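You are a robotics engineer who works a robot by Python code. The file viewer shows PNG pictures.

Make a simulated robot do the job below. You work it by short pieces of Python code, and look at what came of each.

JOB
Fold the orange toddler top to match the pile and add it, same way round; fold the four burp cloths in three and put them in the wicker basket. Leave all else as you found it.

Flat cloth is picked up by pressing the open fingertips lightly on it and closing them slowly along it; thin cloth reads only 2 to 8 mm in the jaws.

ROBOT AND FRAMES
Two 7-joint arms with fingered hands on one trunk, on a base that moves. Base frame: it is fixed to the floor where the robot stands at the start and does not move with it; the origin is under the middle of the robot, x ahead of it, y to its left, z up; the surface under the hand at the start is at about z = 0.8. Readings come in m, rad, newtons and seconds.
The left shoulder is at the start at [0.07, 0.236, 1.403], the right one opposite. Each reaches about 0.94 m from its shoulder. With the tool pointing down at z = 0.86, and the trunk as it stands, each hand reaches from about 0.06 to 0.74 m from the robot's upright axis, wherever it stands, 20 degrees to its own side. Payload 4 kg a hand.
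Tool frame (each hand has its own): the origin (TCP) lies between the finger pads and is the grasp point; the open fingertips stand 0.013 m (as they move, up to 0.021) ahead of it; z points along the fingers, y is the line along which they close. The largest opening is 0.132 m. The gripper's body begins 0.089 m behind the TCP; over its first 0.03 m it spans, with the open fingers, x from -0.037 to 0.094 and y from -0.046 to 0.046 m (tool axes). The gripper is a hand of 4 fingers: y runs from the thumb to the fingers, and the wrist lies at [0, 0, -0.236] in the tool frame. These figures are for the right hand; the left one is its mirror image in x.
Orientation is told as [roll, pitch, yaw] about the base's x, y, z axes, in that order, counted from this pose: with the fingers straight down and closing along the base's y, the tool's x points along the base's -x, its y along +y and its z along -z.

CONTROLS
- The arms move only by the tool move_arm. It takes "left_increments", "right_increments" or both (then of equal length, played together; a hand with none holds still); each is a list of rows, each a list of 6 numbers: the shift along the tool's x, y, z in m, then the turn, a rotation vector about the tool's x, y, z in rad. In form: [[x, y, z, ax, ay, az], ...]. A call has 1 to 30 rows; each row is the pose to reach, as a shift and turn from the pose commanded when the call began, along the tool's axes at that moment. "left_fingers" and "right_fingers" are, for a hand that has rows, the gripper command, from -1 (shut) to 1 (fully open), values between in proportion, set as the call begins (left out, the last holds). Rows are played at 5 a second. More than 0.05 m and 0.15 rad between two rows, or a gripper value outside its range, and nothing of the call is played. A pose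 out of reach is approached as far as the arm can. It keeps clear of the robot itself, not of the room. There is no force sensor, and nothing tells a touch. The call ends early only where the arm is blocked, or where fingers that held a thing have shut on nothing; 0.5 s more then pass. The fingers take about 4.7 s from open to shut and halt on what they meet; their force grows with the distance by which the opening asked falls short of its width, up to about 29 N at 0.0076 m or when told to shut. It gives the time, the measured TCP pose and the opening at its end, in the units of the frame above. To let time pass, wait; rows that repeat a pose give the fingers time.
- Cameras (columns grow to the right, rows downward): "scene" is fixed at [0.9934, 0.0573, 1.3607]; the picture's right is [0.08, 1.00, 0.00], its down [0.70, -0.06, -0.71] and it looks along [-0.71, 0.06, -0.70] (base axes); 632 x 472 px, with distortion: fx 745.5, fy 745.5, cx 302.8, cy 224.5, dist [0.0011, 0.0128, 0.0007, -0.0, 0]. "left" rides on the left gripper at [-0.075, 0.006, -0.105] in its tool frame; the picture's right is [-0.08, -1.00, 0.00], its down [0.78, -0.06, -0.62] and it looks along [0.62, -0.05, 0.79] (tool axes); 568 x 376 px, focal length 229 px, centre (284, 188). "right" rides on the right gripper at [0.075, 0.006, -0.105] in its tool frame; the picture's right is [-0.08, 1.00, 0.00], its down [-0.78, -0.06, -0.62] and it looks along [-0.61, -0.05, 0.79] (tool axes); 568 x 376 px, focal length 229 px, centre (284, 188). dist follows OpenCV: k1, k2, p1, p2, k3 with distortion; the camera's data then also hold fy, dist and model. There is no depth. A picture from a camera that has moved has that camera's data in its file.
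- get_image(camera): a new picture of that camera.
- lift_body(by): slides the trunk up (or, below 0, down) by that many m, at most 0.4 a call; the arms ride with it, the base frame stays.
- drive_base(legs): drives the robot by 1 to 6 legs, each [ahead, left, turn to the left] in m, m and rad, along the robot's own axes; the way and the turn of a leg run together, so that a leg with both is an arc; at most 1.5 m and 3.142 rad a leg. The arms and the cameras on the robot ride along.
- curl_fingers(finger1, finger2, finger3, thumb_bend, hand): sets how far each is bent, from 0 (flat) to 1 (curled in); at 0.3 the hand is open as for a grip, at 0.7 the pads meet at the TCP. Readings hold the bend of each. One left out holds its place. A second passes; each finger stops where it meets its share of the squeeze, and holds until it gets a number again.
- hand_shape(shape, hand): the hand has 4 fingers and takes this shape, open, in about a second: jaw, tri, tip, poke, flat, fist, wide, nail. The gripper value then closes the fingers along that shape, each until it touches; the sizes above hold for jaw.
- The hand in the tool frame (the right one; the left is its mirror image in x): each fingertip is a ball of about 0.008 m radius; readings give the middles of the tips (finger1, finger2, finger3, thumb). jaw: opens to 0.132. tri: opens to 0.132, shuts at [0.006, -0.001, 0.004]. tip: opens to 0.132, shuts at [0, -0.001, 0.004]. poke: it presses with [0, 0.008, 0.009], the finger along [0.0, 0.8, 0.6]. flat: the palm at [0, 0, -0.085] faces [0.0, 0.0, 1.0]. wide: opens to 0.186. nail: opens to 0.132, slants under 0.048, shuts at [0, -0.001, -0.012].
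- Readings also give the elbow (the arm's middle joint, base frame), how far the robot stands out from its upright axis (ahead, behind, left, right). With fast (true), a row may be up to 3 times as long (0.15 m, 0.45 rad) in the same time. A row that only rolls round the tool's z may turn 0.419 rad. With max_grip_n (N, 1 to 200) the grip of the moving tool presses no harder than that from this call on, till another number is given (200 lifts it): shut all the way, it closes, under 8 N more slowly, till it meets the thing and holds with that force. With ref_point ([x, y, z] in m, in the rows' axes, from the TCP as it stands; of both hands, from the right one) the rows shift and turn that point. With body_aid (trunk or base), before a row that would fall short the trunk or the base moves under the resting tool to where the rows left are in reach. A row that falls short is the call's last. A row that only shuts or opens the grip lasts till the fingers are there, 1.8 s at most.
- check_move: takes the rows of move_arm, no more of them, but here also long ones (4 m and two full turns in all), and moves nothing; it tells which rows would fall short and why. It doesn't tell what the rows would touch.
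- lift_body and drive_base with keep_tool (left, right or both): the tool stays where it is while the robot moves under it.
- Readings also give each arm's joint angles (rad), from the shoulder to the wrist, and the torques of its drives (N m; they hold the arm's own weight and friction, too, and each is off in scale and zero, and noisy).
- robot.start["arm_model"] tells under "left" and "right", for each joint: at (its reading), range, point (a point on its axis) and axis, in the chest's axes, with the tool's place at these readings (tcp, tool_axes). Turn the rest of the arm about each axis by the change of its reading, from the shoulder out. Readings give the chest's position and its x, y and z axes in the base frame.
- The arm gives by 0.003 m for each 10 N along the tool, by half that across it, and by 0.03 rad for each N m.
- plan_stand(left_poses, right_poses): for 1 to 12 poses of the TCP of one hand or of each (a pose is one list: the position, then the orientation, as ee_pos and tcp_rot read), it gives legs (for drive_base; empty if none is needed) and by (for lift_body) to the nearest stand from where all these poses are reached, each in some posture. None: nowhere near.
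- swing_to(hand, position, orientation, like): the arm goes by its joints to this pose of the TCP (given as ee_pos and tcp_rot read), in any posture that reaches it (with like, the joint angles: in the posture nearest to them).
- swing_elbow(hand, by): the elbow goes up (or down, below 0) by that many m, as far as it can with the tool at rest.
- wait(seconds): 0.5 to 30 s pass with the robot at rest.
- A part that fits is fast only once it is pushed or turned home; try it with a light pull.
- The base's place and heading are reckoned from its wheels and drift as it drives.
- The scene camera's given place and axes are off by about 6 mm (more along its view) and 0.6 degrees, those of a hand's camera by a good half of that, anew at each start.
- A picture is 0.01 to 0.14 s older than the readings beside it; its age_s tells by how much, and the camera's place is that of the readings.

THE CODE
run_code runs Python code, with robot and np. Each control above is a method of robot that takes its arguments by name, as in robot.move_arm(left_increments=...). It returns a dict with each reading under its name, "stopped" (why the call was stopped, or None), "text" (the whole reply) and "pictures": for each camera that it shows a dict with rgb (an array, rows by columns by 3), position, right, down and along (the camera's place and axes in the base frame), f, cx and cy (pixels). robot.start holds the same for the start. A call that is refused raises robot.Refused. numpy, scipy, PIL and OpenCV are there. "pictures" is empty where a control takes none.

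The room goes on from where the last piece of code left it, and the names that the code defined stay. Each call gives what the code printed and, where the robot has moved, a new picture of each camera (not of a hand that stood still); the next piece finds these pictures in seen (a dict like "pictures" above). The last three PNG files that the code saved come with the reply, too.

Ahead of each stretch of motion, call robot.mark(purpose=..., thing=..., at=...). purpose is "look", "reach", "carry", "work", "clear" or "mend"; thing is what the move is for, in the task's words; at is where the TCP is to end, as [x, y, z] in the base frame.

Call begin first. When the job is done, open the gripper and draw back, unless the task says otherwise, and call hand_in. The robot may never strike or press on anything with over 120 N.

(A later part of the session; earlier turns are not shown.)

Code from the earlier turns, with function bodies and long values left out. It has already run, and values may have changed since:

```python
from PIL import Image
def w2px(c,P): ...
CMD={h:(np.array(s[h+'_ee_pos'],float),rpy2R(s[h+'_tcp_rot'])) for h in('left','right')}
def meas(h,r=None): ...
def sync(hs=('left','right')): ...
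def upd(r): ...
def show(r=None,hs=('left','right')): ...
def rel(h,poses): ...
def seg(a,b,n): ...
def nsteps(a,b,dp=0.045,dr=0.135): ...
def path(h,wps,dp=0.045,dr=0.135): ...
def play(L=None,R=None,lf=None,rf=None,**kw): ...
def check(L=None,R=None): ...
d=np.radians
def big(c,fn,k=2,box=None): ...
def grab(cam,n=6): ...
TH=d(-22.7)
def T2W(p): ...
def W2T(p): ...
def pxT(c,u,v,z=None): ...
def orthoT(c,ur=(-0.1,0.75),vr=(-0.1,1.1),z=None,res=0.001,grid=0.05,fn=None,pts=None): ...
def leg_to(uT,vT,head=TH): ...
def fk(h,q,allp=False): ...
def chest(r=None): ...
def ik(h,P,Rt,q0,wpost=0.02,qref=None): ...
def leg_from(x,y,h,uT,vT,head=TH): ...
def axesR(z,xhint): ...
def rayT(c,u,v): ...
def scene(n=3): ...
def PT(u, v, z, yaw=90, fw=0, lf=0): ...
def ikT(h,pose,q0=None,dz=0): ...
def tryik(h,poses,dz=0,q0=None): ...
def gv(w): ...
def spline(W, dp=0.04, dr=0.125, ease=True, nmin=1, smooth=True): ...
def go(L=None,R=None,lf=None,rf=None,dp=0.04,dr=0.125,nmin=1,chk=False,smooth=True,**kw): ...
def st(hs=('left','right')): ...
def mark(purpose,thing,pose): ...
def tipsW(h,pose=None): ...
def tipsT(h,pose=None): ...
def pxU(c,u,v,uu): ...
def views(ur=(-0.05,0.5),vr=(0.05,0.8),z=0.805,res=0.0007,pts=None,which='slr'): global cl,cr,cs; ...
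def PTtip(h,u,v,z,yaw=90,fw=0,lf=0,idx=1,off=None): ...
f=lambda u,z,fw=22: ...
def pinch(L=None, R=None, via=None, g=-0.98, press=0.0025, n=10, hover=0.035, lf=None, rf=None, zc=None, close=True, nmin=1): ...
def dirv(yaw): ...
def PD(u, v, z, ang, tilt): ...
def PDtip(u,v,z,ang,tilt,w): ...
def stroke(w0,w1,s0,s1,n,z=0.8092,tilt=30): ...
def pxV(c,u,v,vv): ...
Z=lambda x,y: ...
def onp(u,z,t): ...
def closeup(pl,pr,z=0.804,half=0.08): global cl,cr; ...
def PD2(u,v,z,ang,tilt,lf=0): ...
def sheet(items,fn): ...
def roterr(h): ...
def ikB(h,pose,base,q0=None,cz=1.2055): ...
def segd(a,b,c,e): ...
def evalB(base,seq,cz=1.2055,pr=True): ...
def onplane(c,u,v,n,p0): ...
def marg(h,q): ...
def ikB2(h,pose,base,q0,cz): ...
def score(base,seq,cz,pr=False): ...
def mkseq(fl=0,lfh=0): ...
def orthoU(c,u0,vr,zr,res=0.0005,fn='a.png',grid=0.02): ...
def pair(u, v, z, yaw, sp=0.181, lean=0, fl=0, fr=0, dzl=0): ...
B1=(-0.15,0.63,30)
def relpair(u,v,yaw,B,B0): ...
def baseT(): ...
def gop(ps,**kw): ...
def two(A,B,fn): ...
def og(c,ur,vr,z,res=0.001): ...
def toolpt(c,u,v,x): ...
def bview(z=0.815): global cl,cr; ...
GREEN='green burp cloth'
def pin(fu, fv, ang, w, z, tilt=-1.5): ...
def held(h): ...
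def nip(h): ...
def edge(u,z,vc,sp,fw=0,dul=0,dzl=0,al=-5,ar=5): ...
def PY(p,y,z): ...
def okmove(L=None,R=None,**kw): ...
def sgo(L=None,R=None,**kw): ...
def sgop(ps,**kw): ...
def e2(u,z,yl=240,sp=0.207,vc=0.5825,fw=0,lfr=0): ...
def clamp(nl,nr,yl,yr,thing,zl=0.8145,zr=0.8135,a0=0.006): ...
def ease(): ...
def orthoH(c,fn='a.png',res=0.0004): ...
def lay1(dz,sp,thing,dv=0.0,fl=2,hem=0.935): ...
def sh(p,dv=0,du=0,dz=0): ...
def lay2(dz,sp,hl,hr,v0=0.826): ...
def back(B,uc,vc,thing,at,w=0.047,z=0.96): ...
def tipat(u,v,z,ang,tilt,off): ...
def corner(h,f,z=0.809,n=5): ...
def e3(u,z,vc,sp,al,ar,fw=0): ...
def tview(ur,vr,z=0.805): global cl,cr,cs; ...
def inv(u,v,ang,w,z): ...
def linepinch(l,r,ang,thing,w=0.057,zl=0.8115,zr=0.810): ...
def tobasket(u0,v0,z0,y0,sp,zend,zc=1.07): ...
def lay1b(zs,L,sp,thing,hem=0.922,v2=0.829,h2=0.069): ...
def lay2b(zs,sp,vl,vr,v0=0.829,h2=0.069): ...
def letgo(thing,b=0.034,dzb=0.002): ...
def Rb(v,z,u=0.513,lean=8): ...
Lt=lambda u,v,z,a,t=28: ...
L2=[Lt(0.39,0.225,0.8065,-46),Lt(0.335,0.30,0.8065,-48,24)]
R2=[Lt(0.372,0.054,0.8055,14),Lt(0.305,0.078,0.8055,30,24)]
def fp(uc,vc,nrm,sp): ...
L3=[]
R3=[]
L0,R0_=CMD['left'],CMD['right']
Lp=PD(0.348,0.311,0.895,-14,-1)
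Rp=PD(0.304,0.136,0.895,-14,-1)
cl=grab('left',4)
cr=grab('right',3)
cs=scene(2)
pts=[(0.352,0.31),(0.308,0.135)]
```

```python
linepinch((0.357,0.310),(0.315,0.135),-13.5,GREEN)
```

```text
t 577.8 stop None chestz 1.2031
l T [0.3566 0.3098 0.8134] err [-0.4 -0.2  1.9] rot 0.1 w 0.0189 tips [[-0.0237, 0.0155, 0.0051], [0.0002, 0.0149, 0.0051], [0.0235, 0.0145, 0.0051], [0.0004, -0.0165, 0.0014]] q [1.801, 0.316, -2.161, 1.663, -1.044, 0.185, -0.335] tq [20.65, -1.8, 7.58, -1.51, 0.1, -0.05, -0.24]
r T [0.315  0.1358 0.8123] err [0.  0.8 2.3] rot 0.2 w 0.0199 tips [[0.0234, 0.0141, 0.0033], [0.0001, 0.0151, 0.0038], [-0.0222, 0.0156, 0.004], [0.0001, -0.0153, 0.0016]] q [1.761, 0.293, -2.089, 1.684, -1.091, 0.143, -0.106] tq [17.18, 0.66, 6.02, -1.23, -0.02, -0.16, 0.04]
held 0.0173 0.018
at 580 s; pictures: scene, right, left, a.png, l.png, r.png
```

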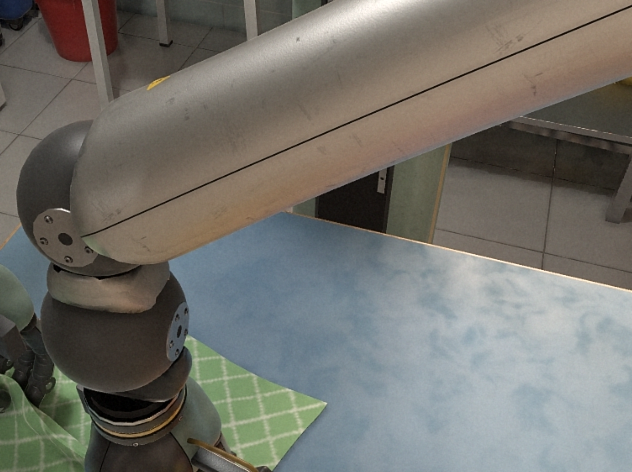

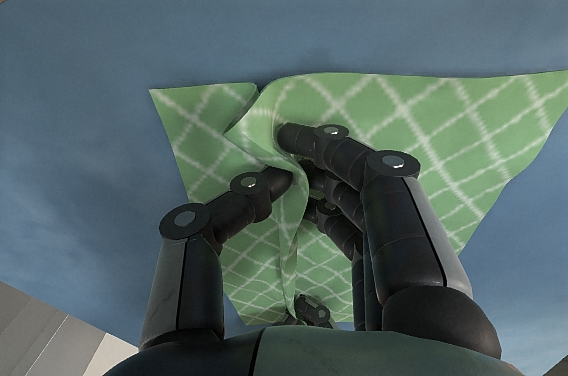

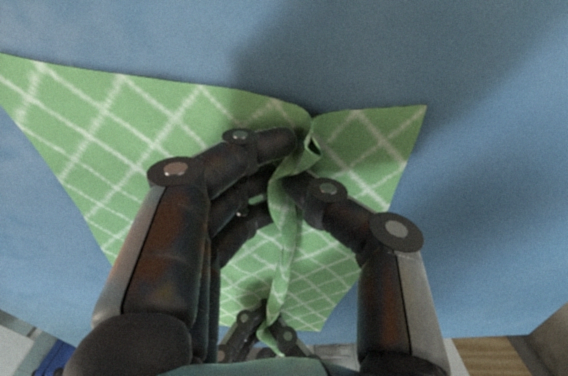

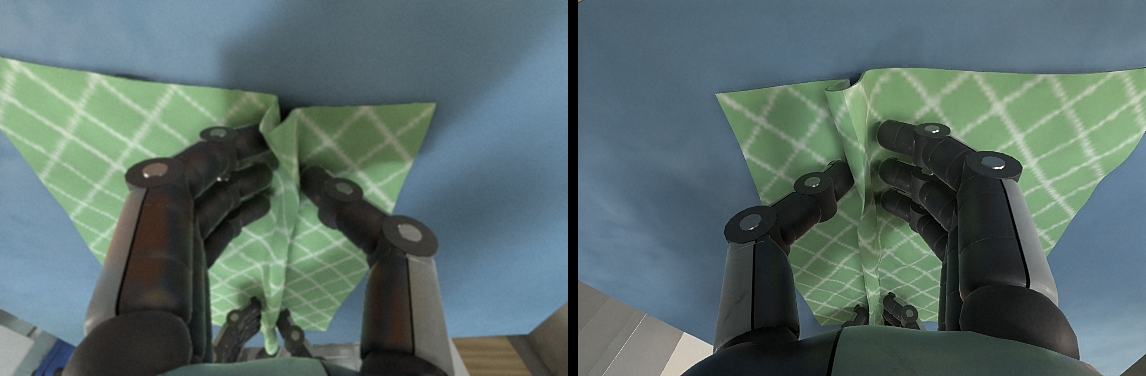

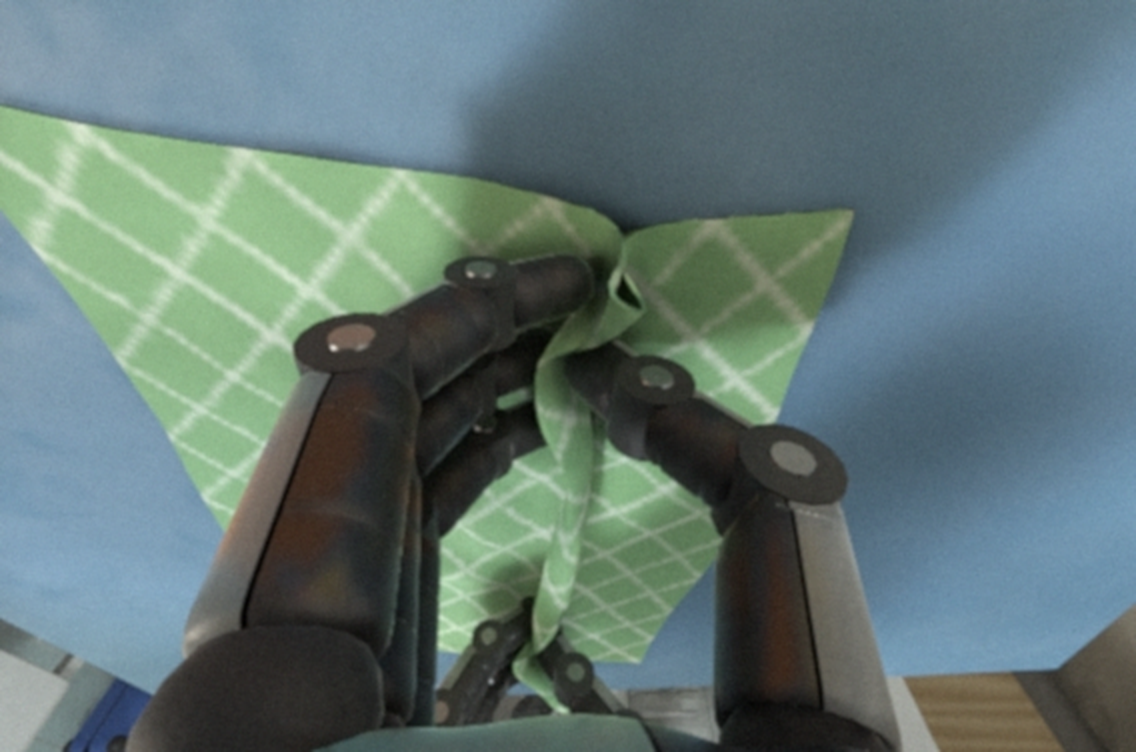

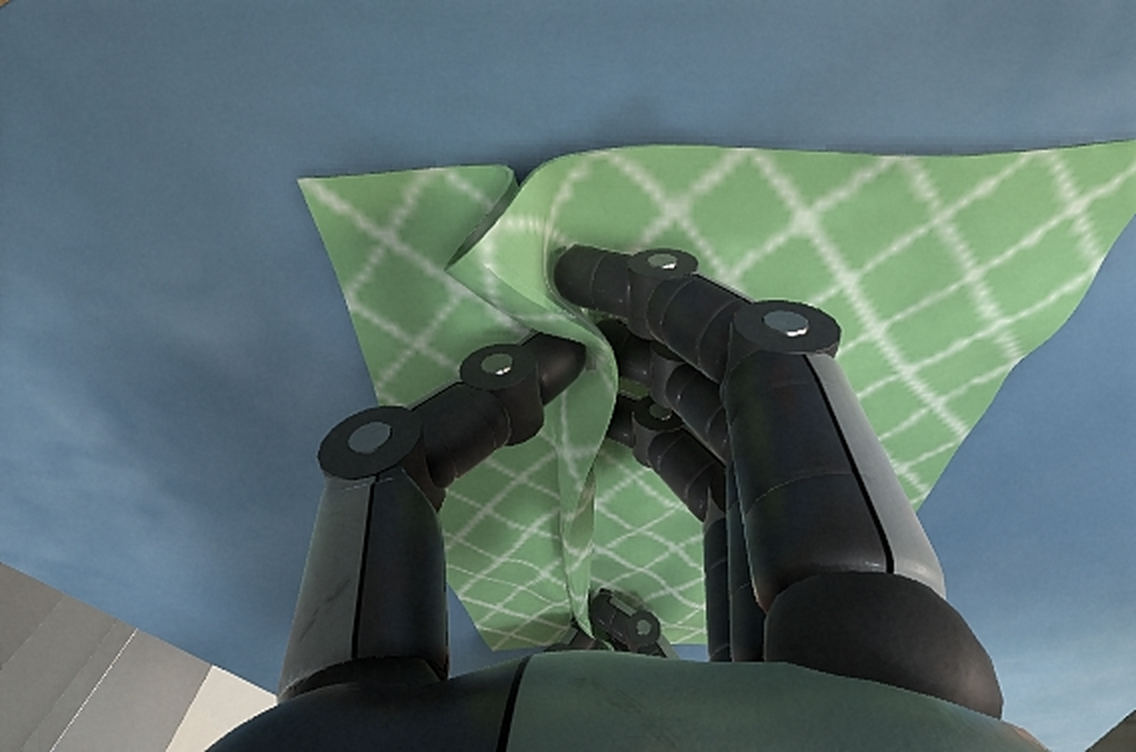

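```python
for uc,vc in ((0.26,0.23),(0.22,0.25),(0.25,0.27)):
    print([np.round(w2px(cs,T2W([uc,vc+s,z]))) for s in (-0.1,0,0.1) for z in (0.89,1.06)])
ease()
ps=[pair(0.333,0.223,0.85,76.5,0.180,lean=-0.5),pair(0.30,0.234,0.94,83,0.181,lean=1,fl=0.5,fr=0.5),pair(0.25,0.245,1.05,98,0.181,lean=2,fl=1,fr=1)]
mark('work',GREEN,ps[-1][0])
sgop(ps,dp=[0.014,0.026,0.03],dr=0.1)
print(held('left'),held('right'))
cs=scene(3); big(cs,'s.png',2); orthoH(cs); two(Image.fromarray(grab('left',3)['rgb']),Image.fromarray(grab('right',2)['rgb']),'l.png')
```

```text
[array([  5., 305.]), array([-68., 139.]), array([115., 336.]), array([ 67., 170.]), array([234., 369.]), array([216., 204.])]
[array([ 53., 276.]), array([ -5., 110.]), array([161., 304.]), array([126., 138.]), array([277., 335.]), array([271., 169.])]
[array([ 55., 308.]), array([ -6., 141.]), array([167., 339.]), array([133., 173.]), array([289., 373.]), array([285., 207.])]
right 0.0176 [[0.023, 0.0093, 0.0047], [-0.0004, 0.0106, 0.0055], [-0.0233, 0.0107, 0.0044], [0.0007, -0.006, -0.0001]]
left 0.0179 [[-0.0233, 0.0099, 0.0048], [0.0, 0.0113, 0.0048], [0.023, 0.0106, 0.0051], [0.0006, -0.0062, 0.0011]]
0.0185 0.0177
at 586 s; pictures: scene, right, left, s.png, a.png, l.png
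```

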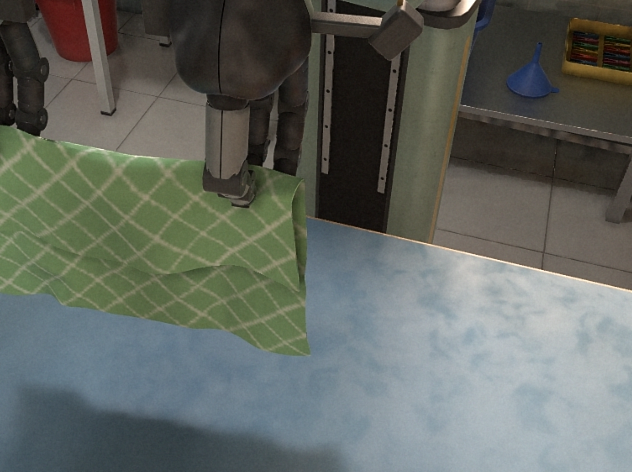

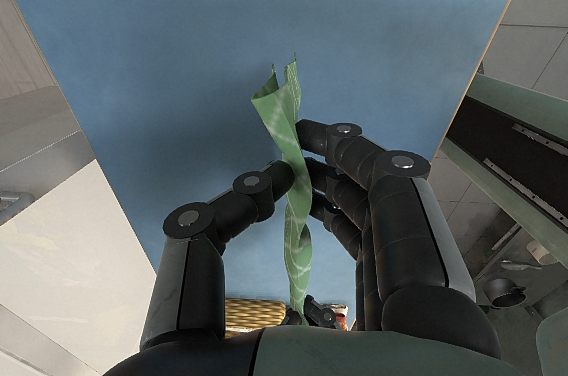

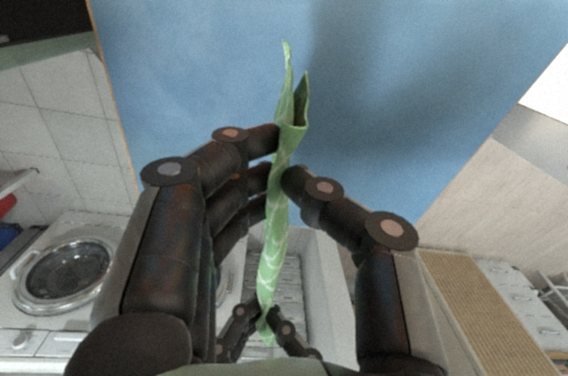

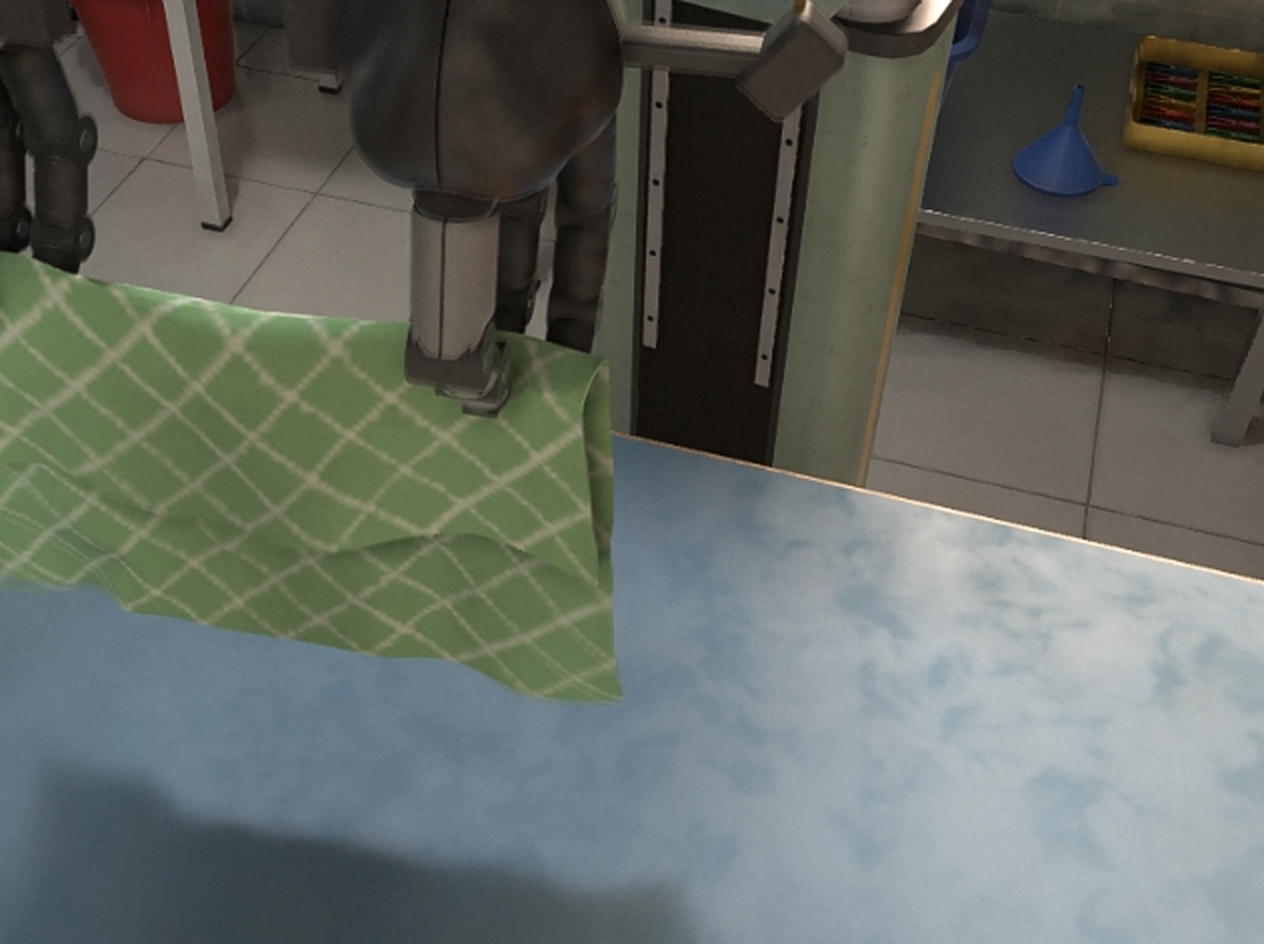

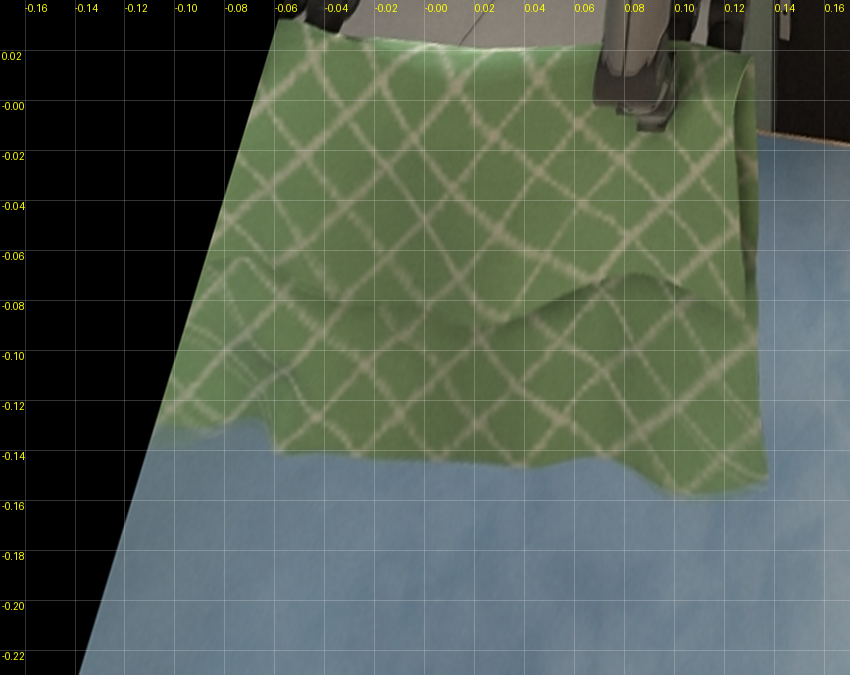

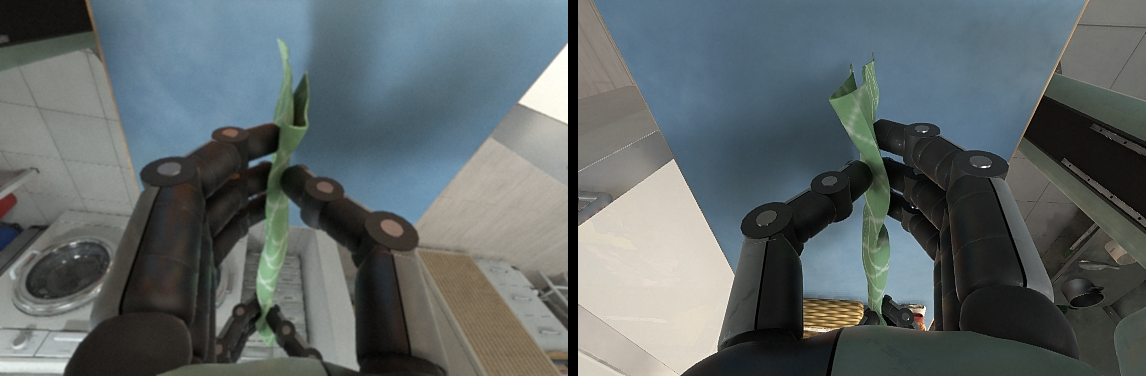

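```python
sp=0.181
mark('carry',GREEN,pair(0.413,0.91,1.018,180,sp)[0])
u0,v0,z0,y0,zc=0.25,0.245,1.05,98,1.07
u1,v1,y1=relpair(0.355,0.73,163,B1,baseT()); print(u1,v1,y1)
ps=[pair(u0+(u1-u0)*t,v0+(v1-v0)*t,z0+(zc-0.005-z0)*t,y0+(y1-y0)*t,sp=sp,lean=2+3*t,fl=1+3*t,fr=1+2*t) for t in (0.33,0.67,1)]
sgop(ps,dp=0.035,dr=0.11)
r=upd(robot.drive_base(legs=[leg_to(B1[0],B1[1],TH+d(B1[2]))])); sync(); print(r['stopped'],baseT()); assert not r['stopped']
ps=[pair(0.382,0.775,zc,170,sp,lean=8,fl=4,fr=4),pair(0.402,0.83,zc-0.005,177,sp,lean=12,fl=4,fr=5),pair(0.413,0.89,zc-0.03,180,sp,lean=14,fl=3,fr=5),pair(0.413,0.91,1.02,180,sp,lean=14,fl=3,fr=5)]
sgop(ps,dp=0.025,dr=0.1); print(held('left'),held('right'))
st(); bview(0.84)
```

```text
0.2771571338144755 0.05059078357427005 124.70298328342247
None (np.float64(-0.14932712863656303), np.float64(0.6352840771286177), np.float64(29.518197762056797))
0.017 0.0177
t 595.1 stop None chestz 1.2022
l T [0.3225 0.9108 1.0203] err [-0.   0.8  0.3] rot 0.3 w 0.0134 tips [[-0.0227, 0.0116, 0.0047], [-0.0004, 0.0115, 0.0065], [0.023, 0.0106, 0.0051], [0.0007, -0.0046, 0.0011]] q [2.253, -0.049, -2.094, 1.574, -1.23, 0.504, 1.005] tq [20.82, 3.91, 6.55, -5.71, -0.39, -0.14, -0.11]
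r T [0.503  0.9108 1.0201] err [-0.5  0.8  0.1] rot 0.2 w 0.0136 tips [[0.0227, 0.0112, 0.0046], [-0.0003, 0.0117, 0.0051], [-0.0226, 0.0112, 0.0055], [0.0001, -0.0053, 0.0002]] q [2.075, 0.211, -2.185, 1.189, -0.998, 0.56, -1.555] tq [22.25, 0.45, 6.6, -4.22, 0.38, -0.26, 0.11]
at 596 s; pictures: scene, right, left, l.png, r.png, a.png
```

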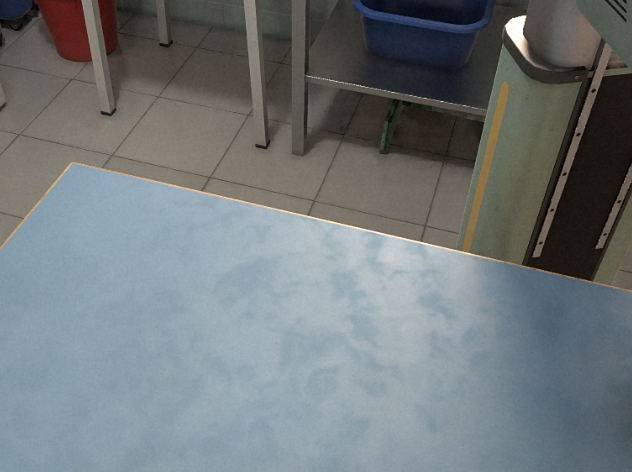

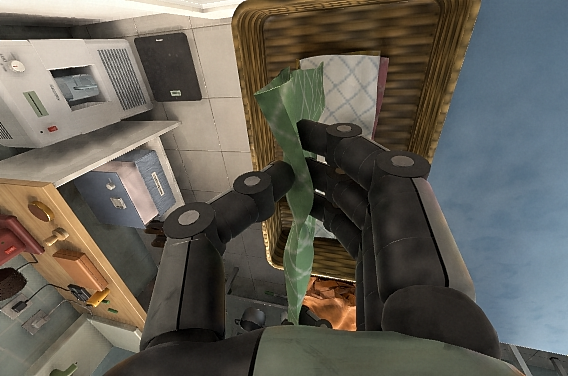

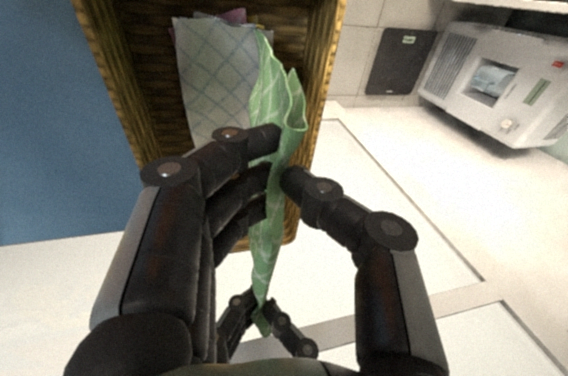

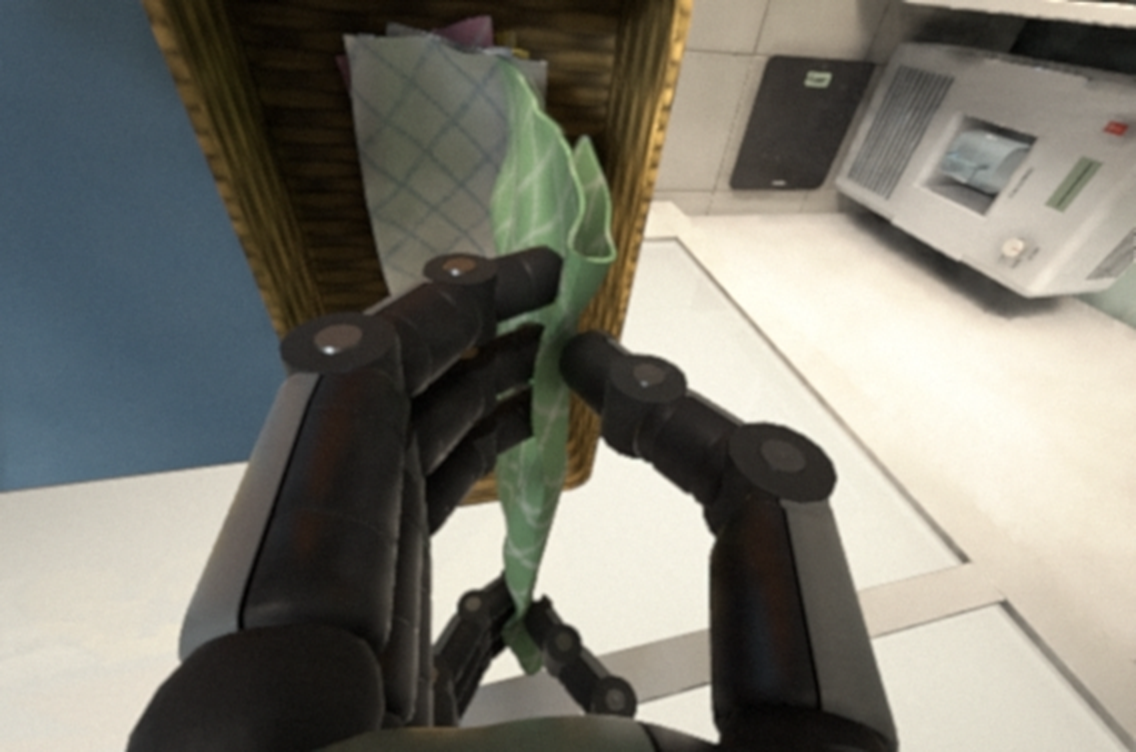

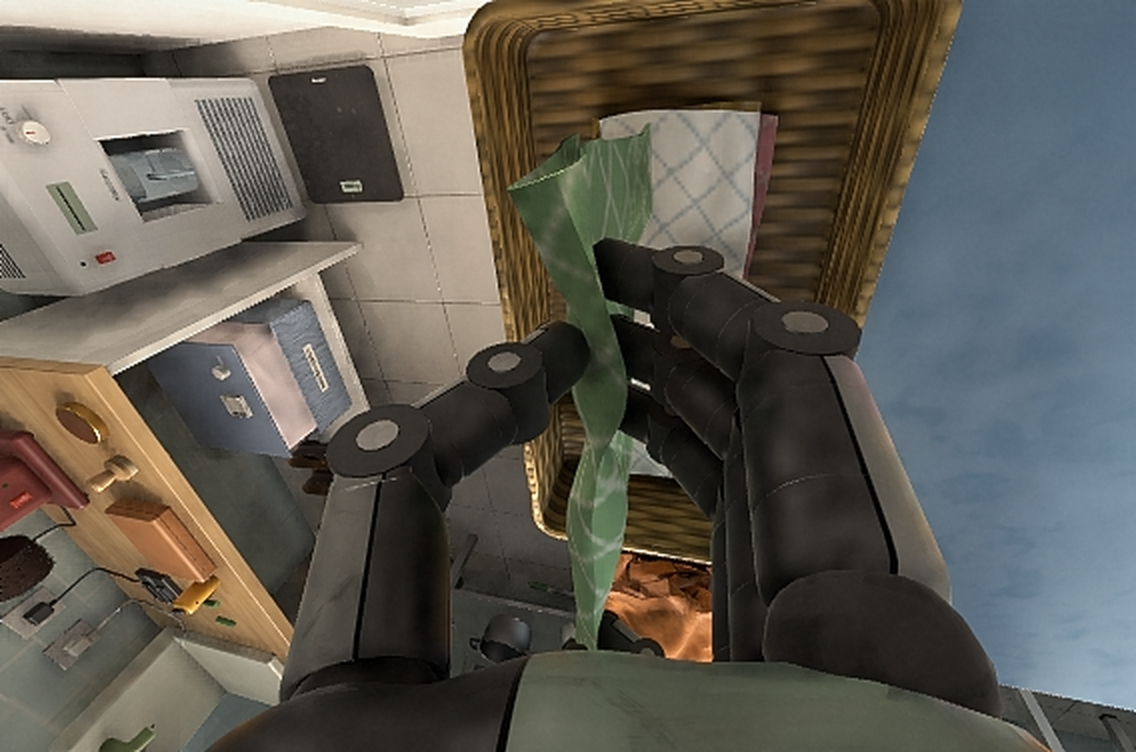

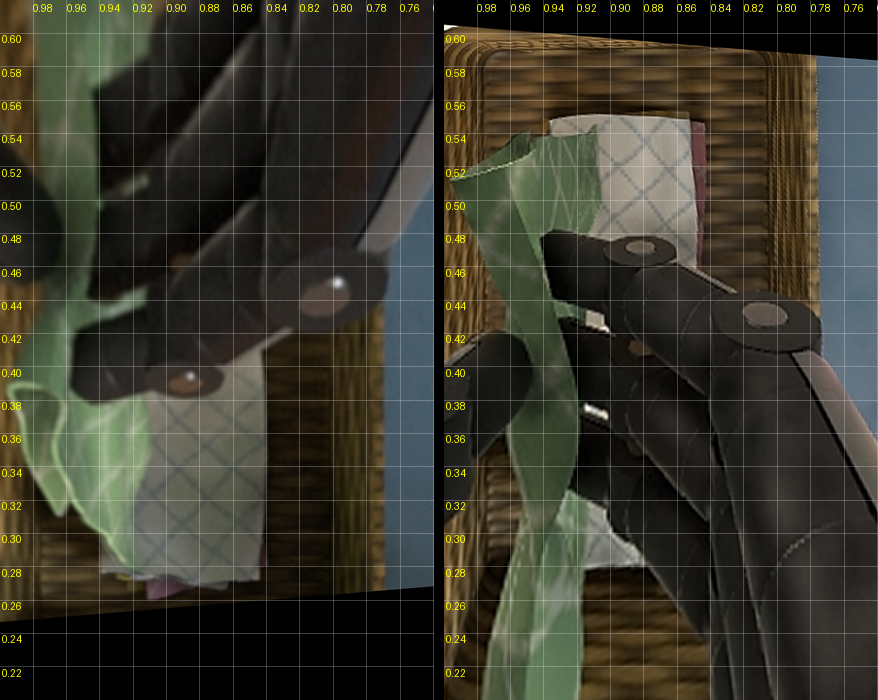

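```python
lay1b(0.838,0.147,sp,GREEN,hem=0.929,v2=0.835,h2=0.069)
st(); bview(0.843)
```

```text
0.017 0.0177
t 599.3 stop None chestz 1.2026
l T [0.3219 0.8356 0.9077] err [-0.6  0.6  0.7] rot 0.1 w 0.0134 tips [[-0.0227, 0.0116, 0.0047], [-0.0004, 0.0115, 0.0065], [0.023, 0.0106, 0.0051], [0.0007, -0.0046, 0.0011]] q [2.012, -0.056, -2.079, 1.602, -1.033, 0.356, 1.148] tq [21.52, 2.5, 8.38, -3.71, 0.08, -0.11, -0.21]
r T [0.5033 0.8356 0.9072] err [-0.2  0.6  0.2] rot 0.3 w 0.0136 tips [[0.0227, 0.0112, 0.0046], [-0.0003, 0.0117, 0.0051], [-0.0226, 0.0112, 0.0055], [0.0001, -0.0053, 0.0002]] q [1.906, 0.253, -2.194, 1.225, -1.122, 0.414, -1.635] tq [22.27, 0.75, 7.04, -3.63, 0.0, -0.18, 0.03]
at 599 s; pictures: scene, right, left, l.png, r.png, a.png
```

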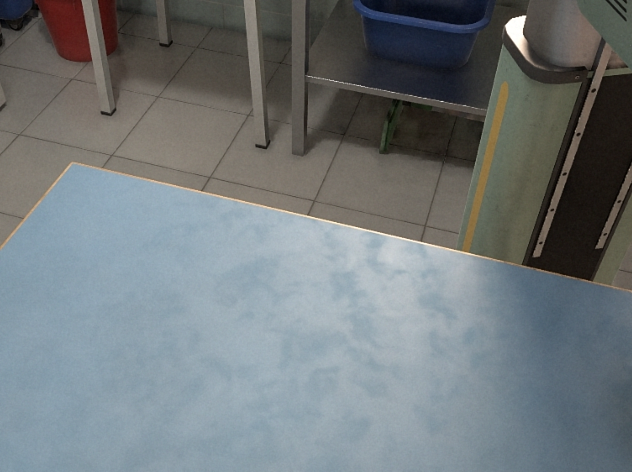

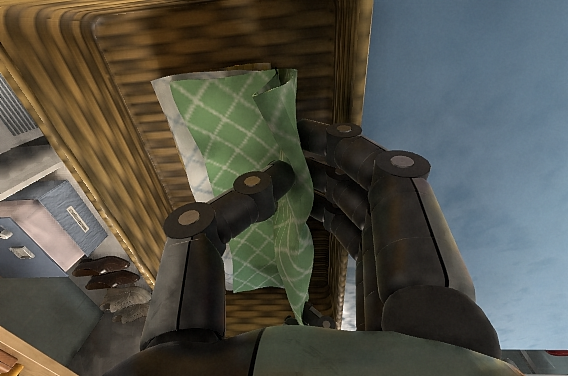

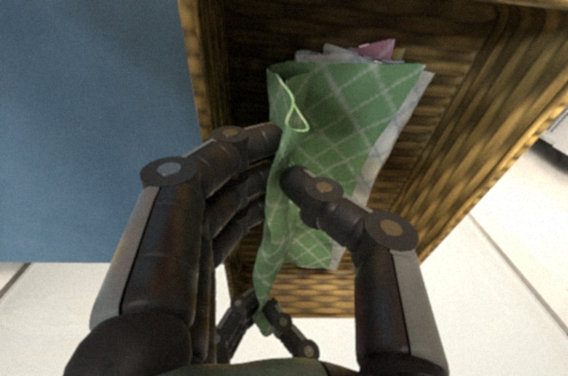

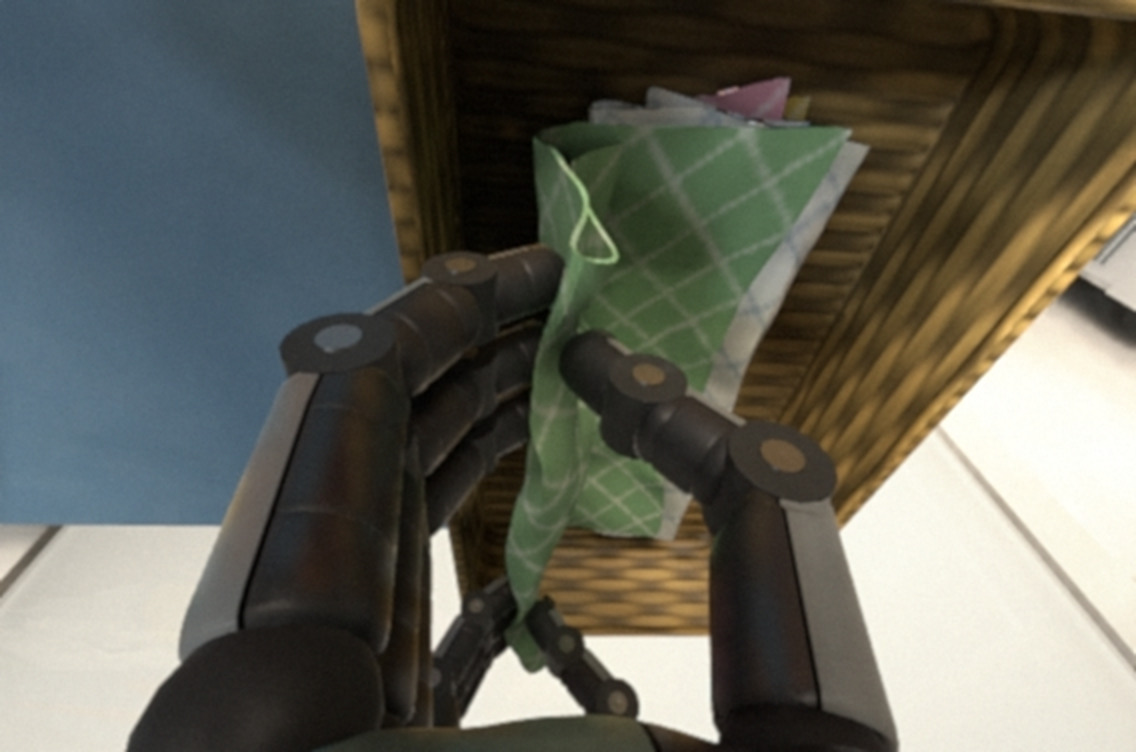

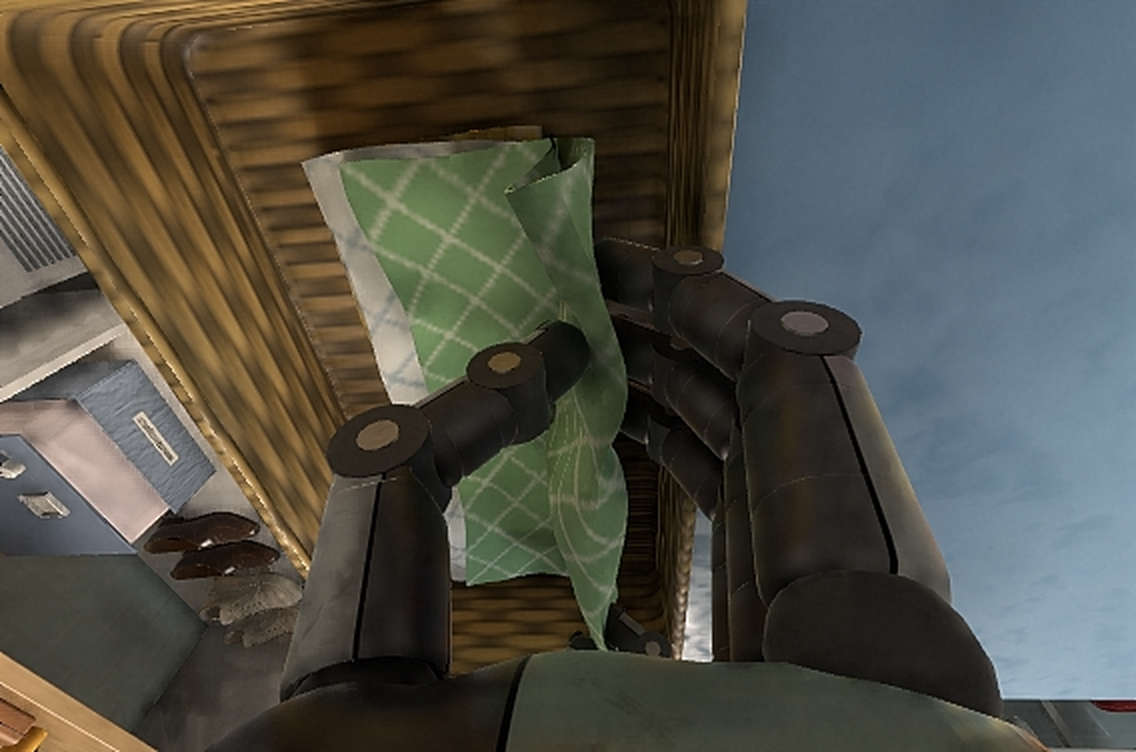

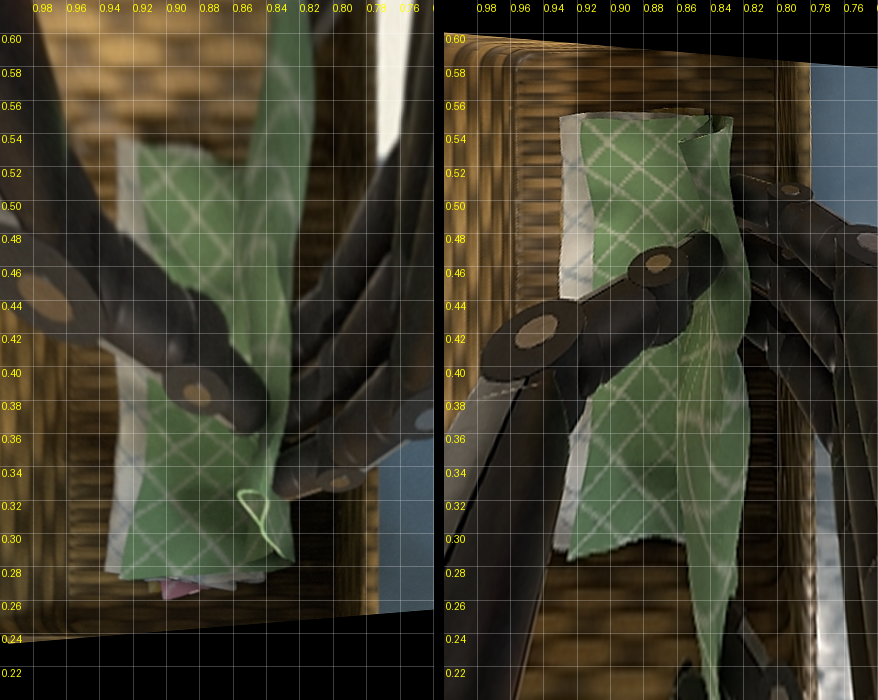

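```python
mark('work',GREEN,pair(0.413,0.89,0.864,180,sp)[0])
lay2b(0.841,sp,0.892,0.889,v0=0.835)
st(); bview(0.85)
```

```text
0.017 0.0177
t 601.3 stop None chestz 1.2026
l T [0.3215 0.893  0.8636] err [-1.   1.   0.5] rot 0.3 w 0.0134 tips [[-0.0227, 0.0116, 0.0047], [-0.0004, 0.0115, 0.0065], [0.023, 0.0106, 0.0051], [0.0007, -0.0046, 0.0011]] q [1.943, -0.007, -2.176, 1.569, -1.011, 0.298, 1.049] tq [22.83, 1.01, 8.49, -3.22, -0.08, -0.01, -0.23]
r T [0.5032 0.8897 0.863 ] err [-0.3  0.7 -0.1] rot 0.4 w 0.0136 tips [[0.0227, 0.0112, 0.0046], [-0.0003, 0.0117, 0.0051], [-0.0226, 0.0112, 0.0055], [0.0001, -0.0053, 0.0002]] q [1.782, 0.11, -2.211, 1.002, -1.052, 0.449, -1.658] tq [24.05, 1.31, 5.99, -3.48, 0.2, -0.18, 0.07]
at 601 s; pictures: scene, right, left, l.png, r.png, a.png
```

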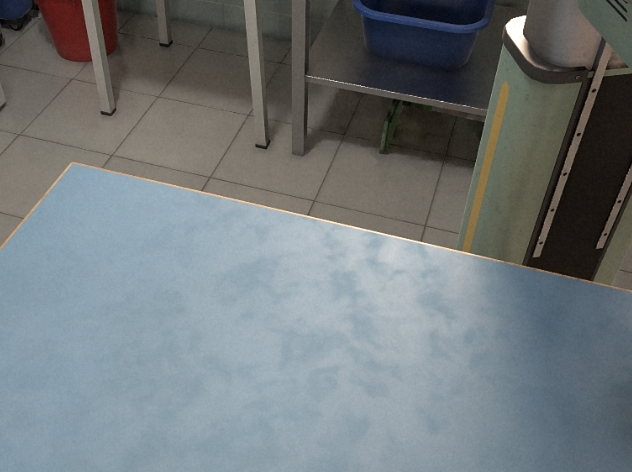

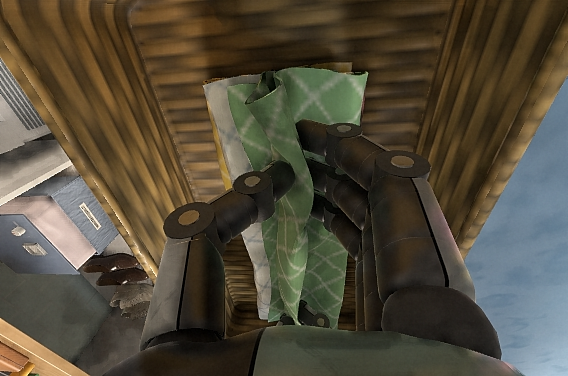

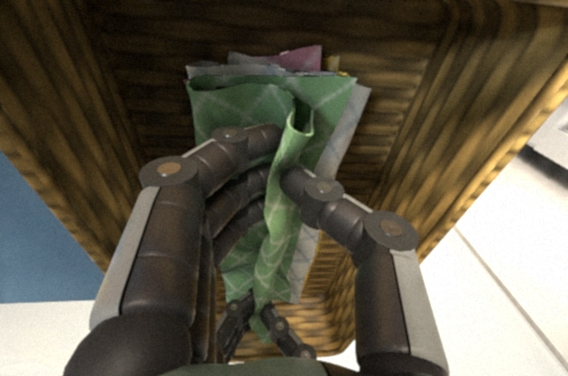

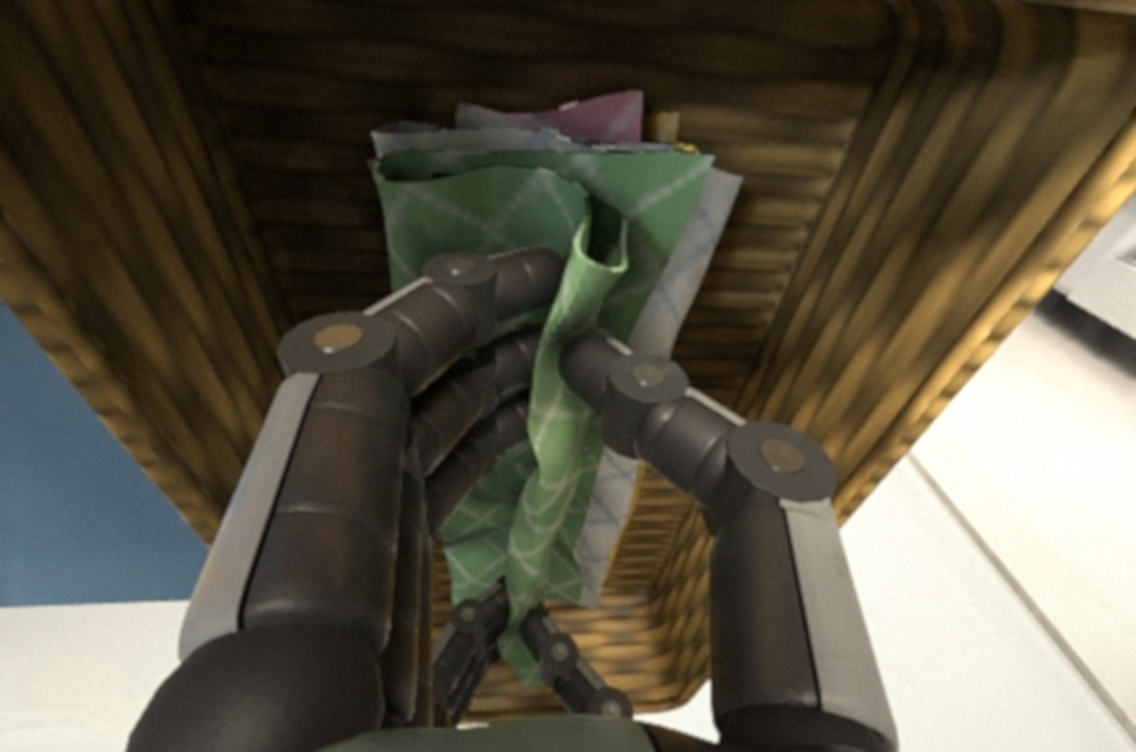

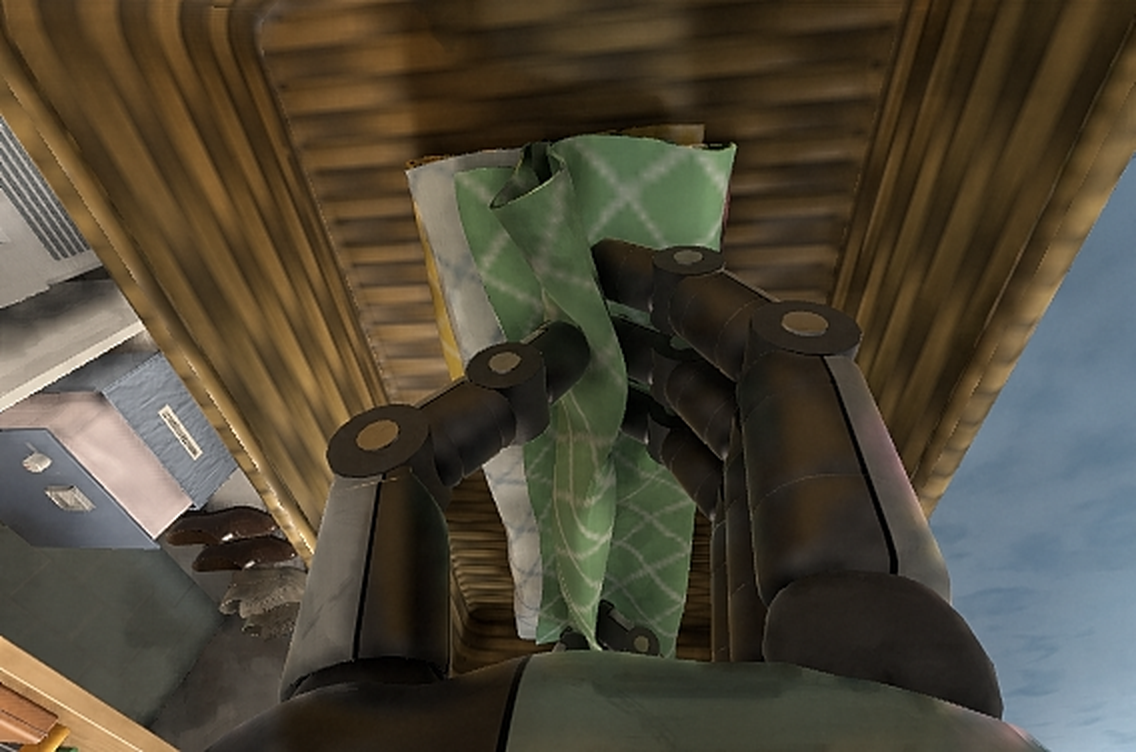

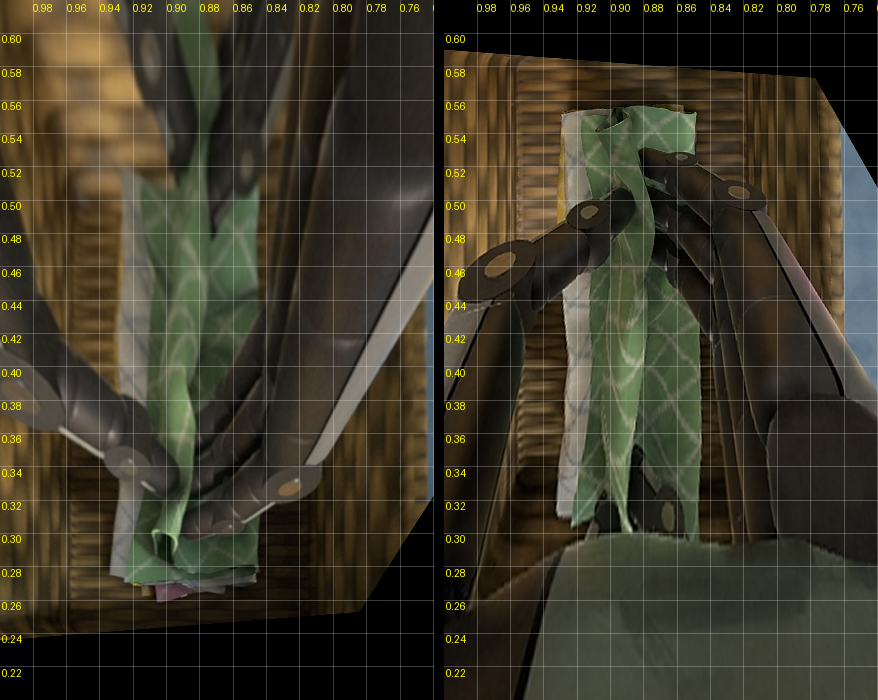

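```python
letgo(GREEN,b=0.034,dzb=0.0)
st(); bview(0.85)
```

```text
t 604.6 stop None chestz 1.2023
l T [0.3208 0.8861 0.9647] err [-0.2  1.1 -0.3] rot 0.3 w 0.0281 tips [[-0.0234, 0.0218, 0.0047], [0.0002, 0.0222, 0.0059], [0.0232, 0.0221, 0.0059], [-0.001, -0.0238, 0.0036]] q [2.157, -0.028, -2.093, 1.648, -1.122, 0.389, 1.117] tq [20.51, 3.28, 7.08, -5.53, -0.17, 0.01, -0.21]
r T [0.5051 0.886  0.9658] err [0.1 1.  0.8] rot 0.4 w 0.0279 tips [[0.0225, 0.0218, 0.0055], [-0.0001, 0.0208, 0.005], [-0.0231, 0.0224, 0.0044], [0.0001, -0.0242, 0.003]] q [1.93, 0.271, -2.04, 1.204, -1.147, 0.363, -1.656] tq [22.48, 0.29, 7.16, -3.33, 0.22, -0.08, 0.0]
at 605 s; pictures: scene, right, left, l.png, r.png, a.png
```

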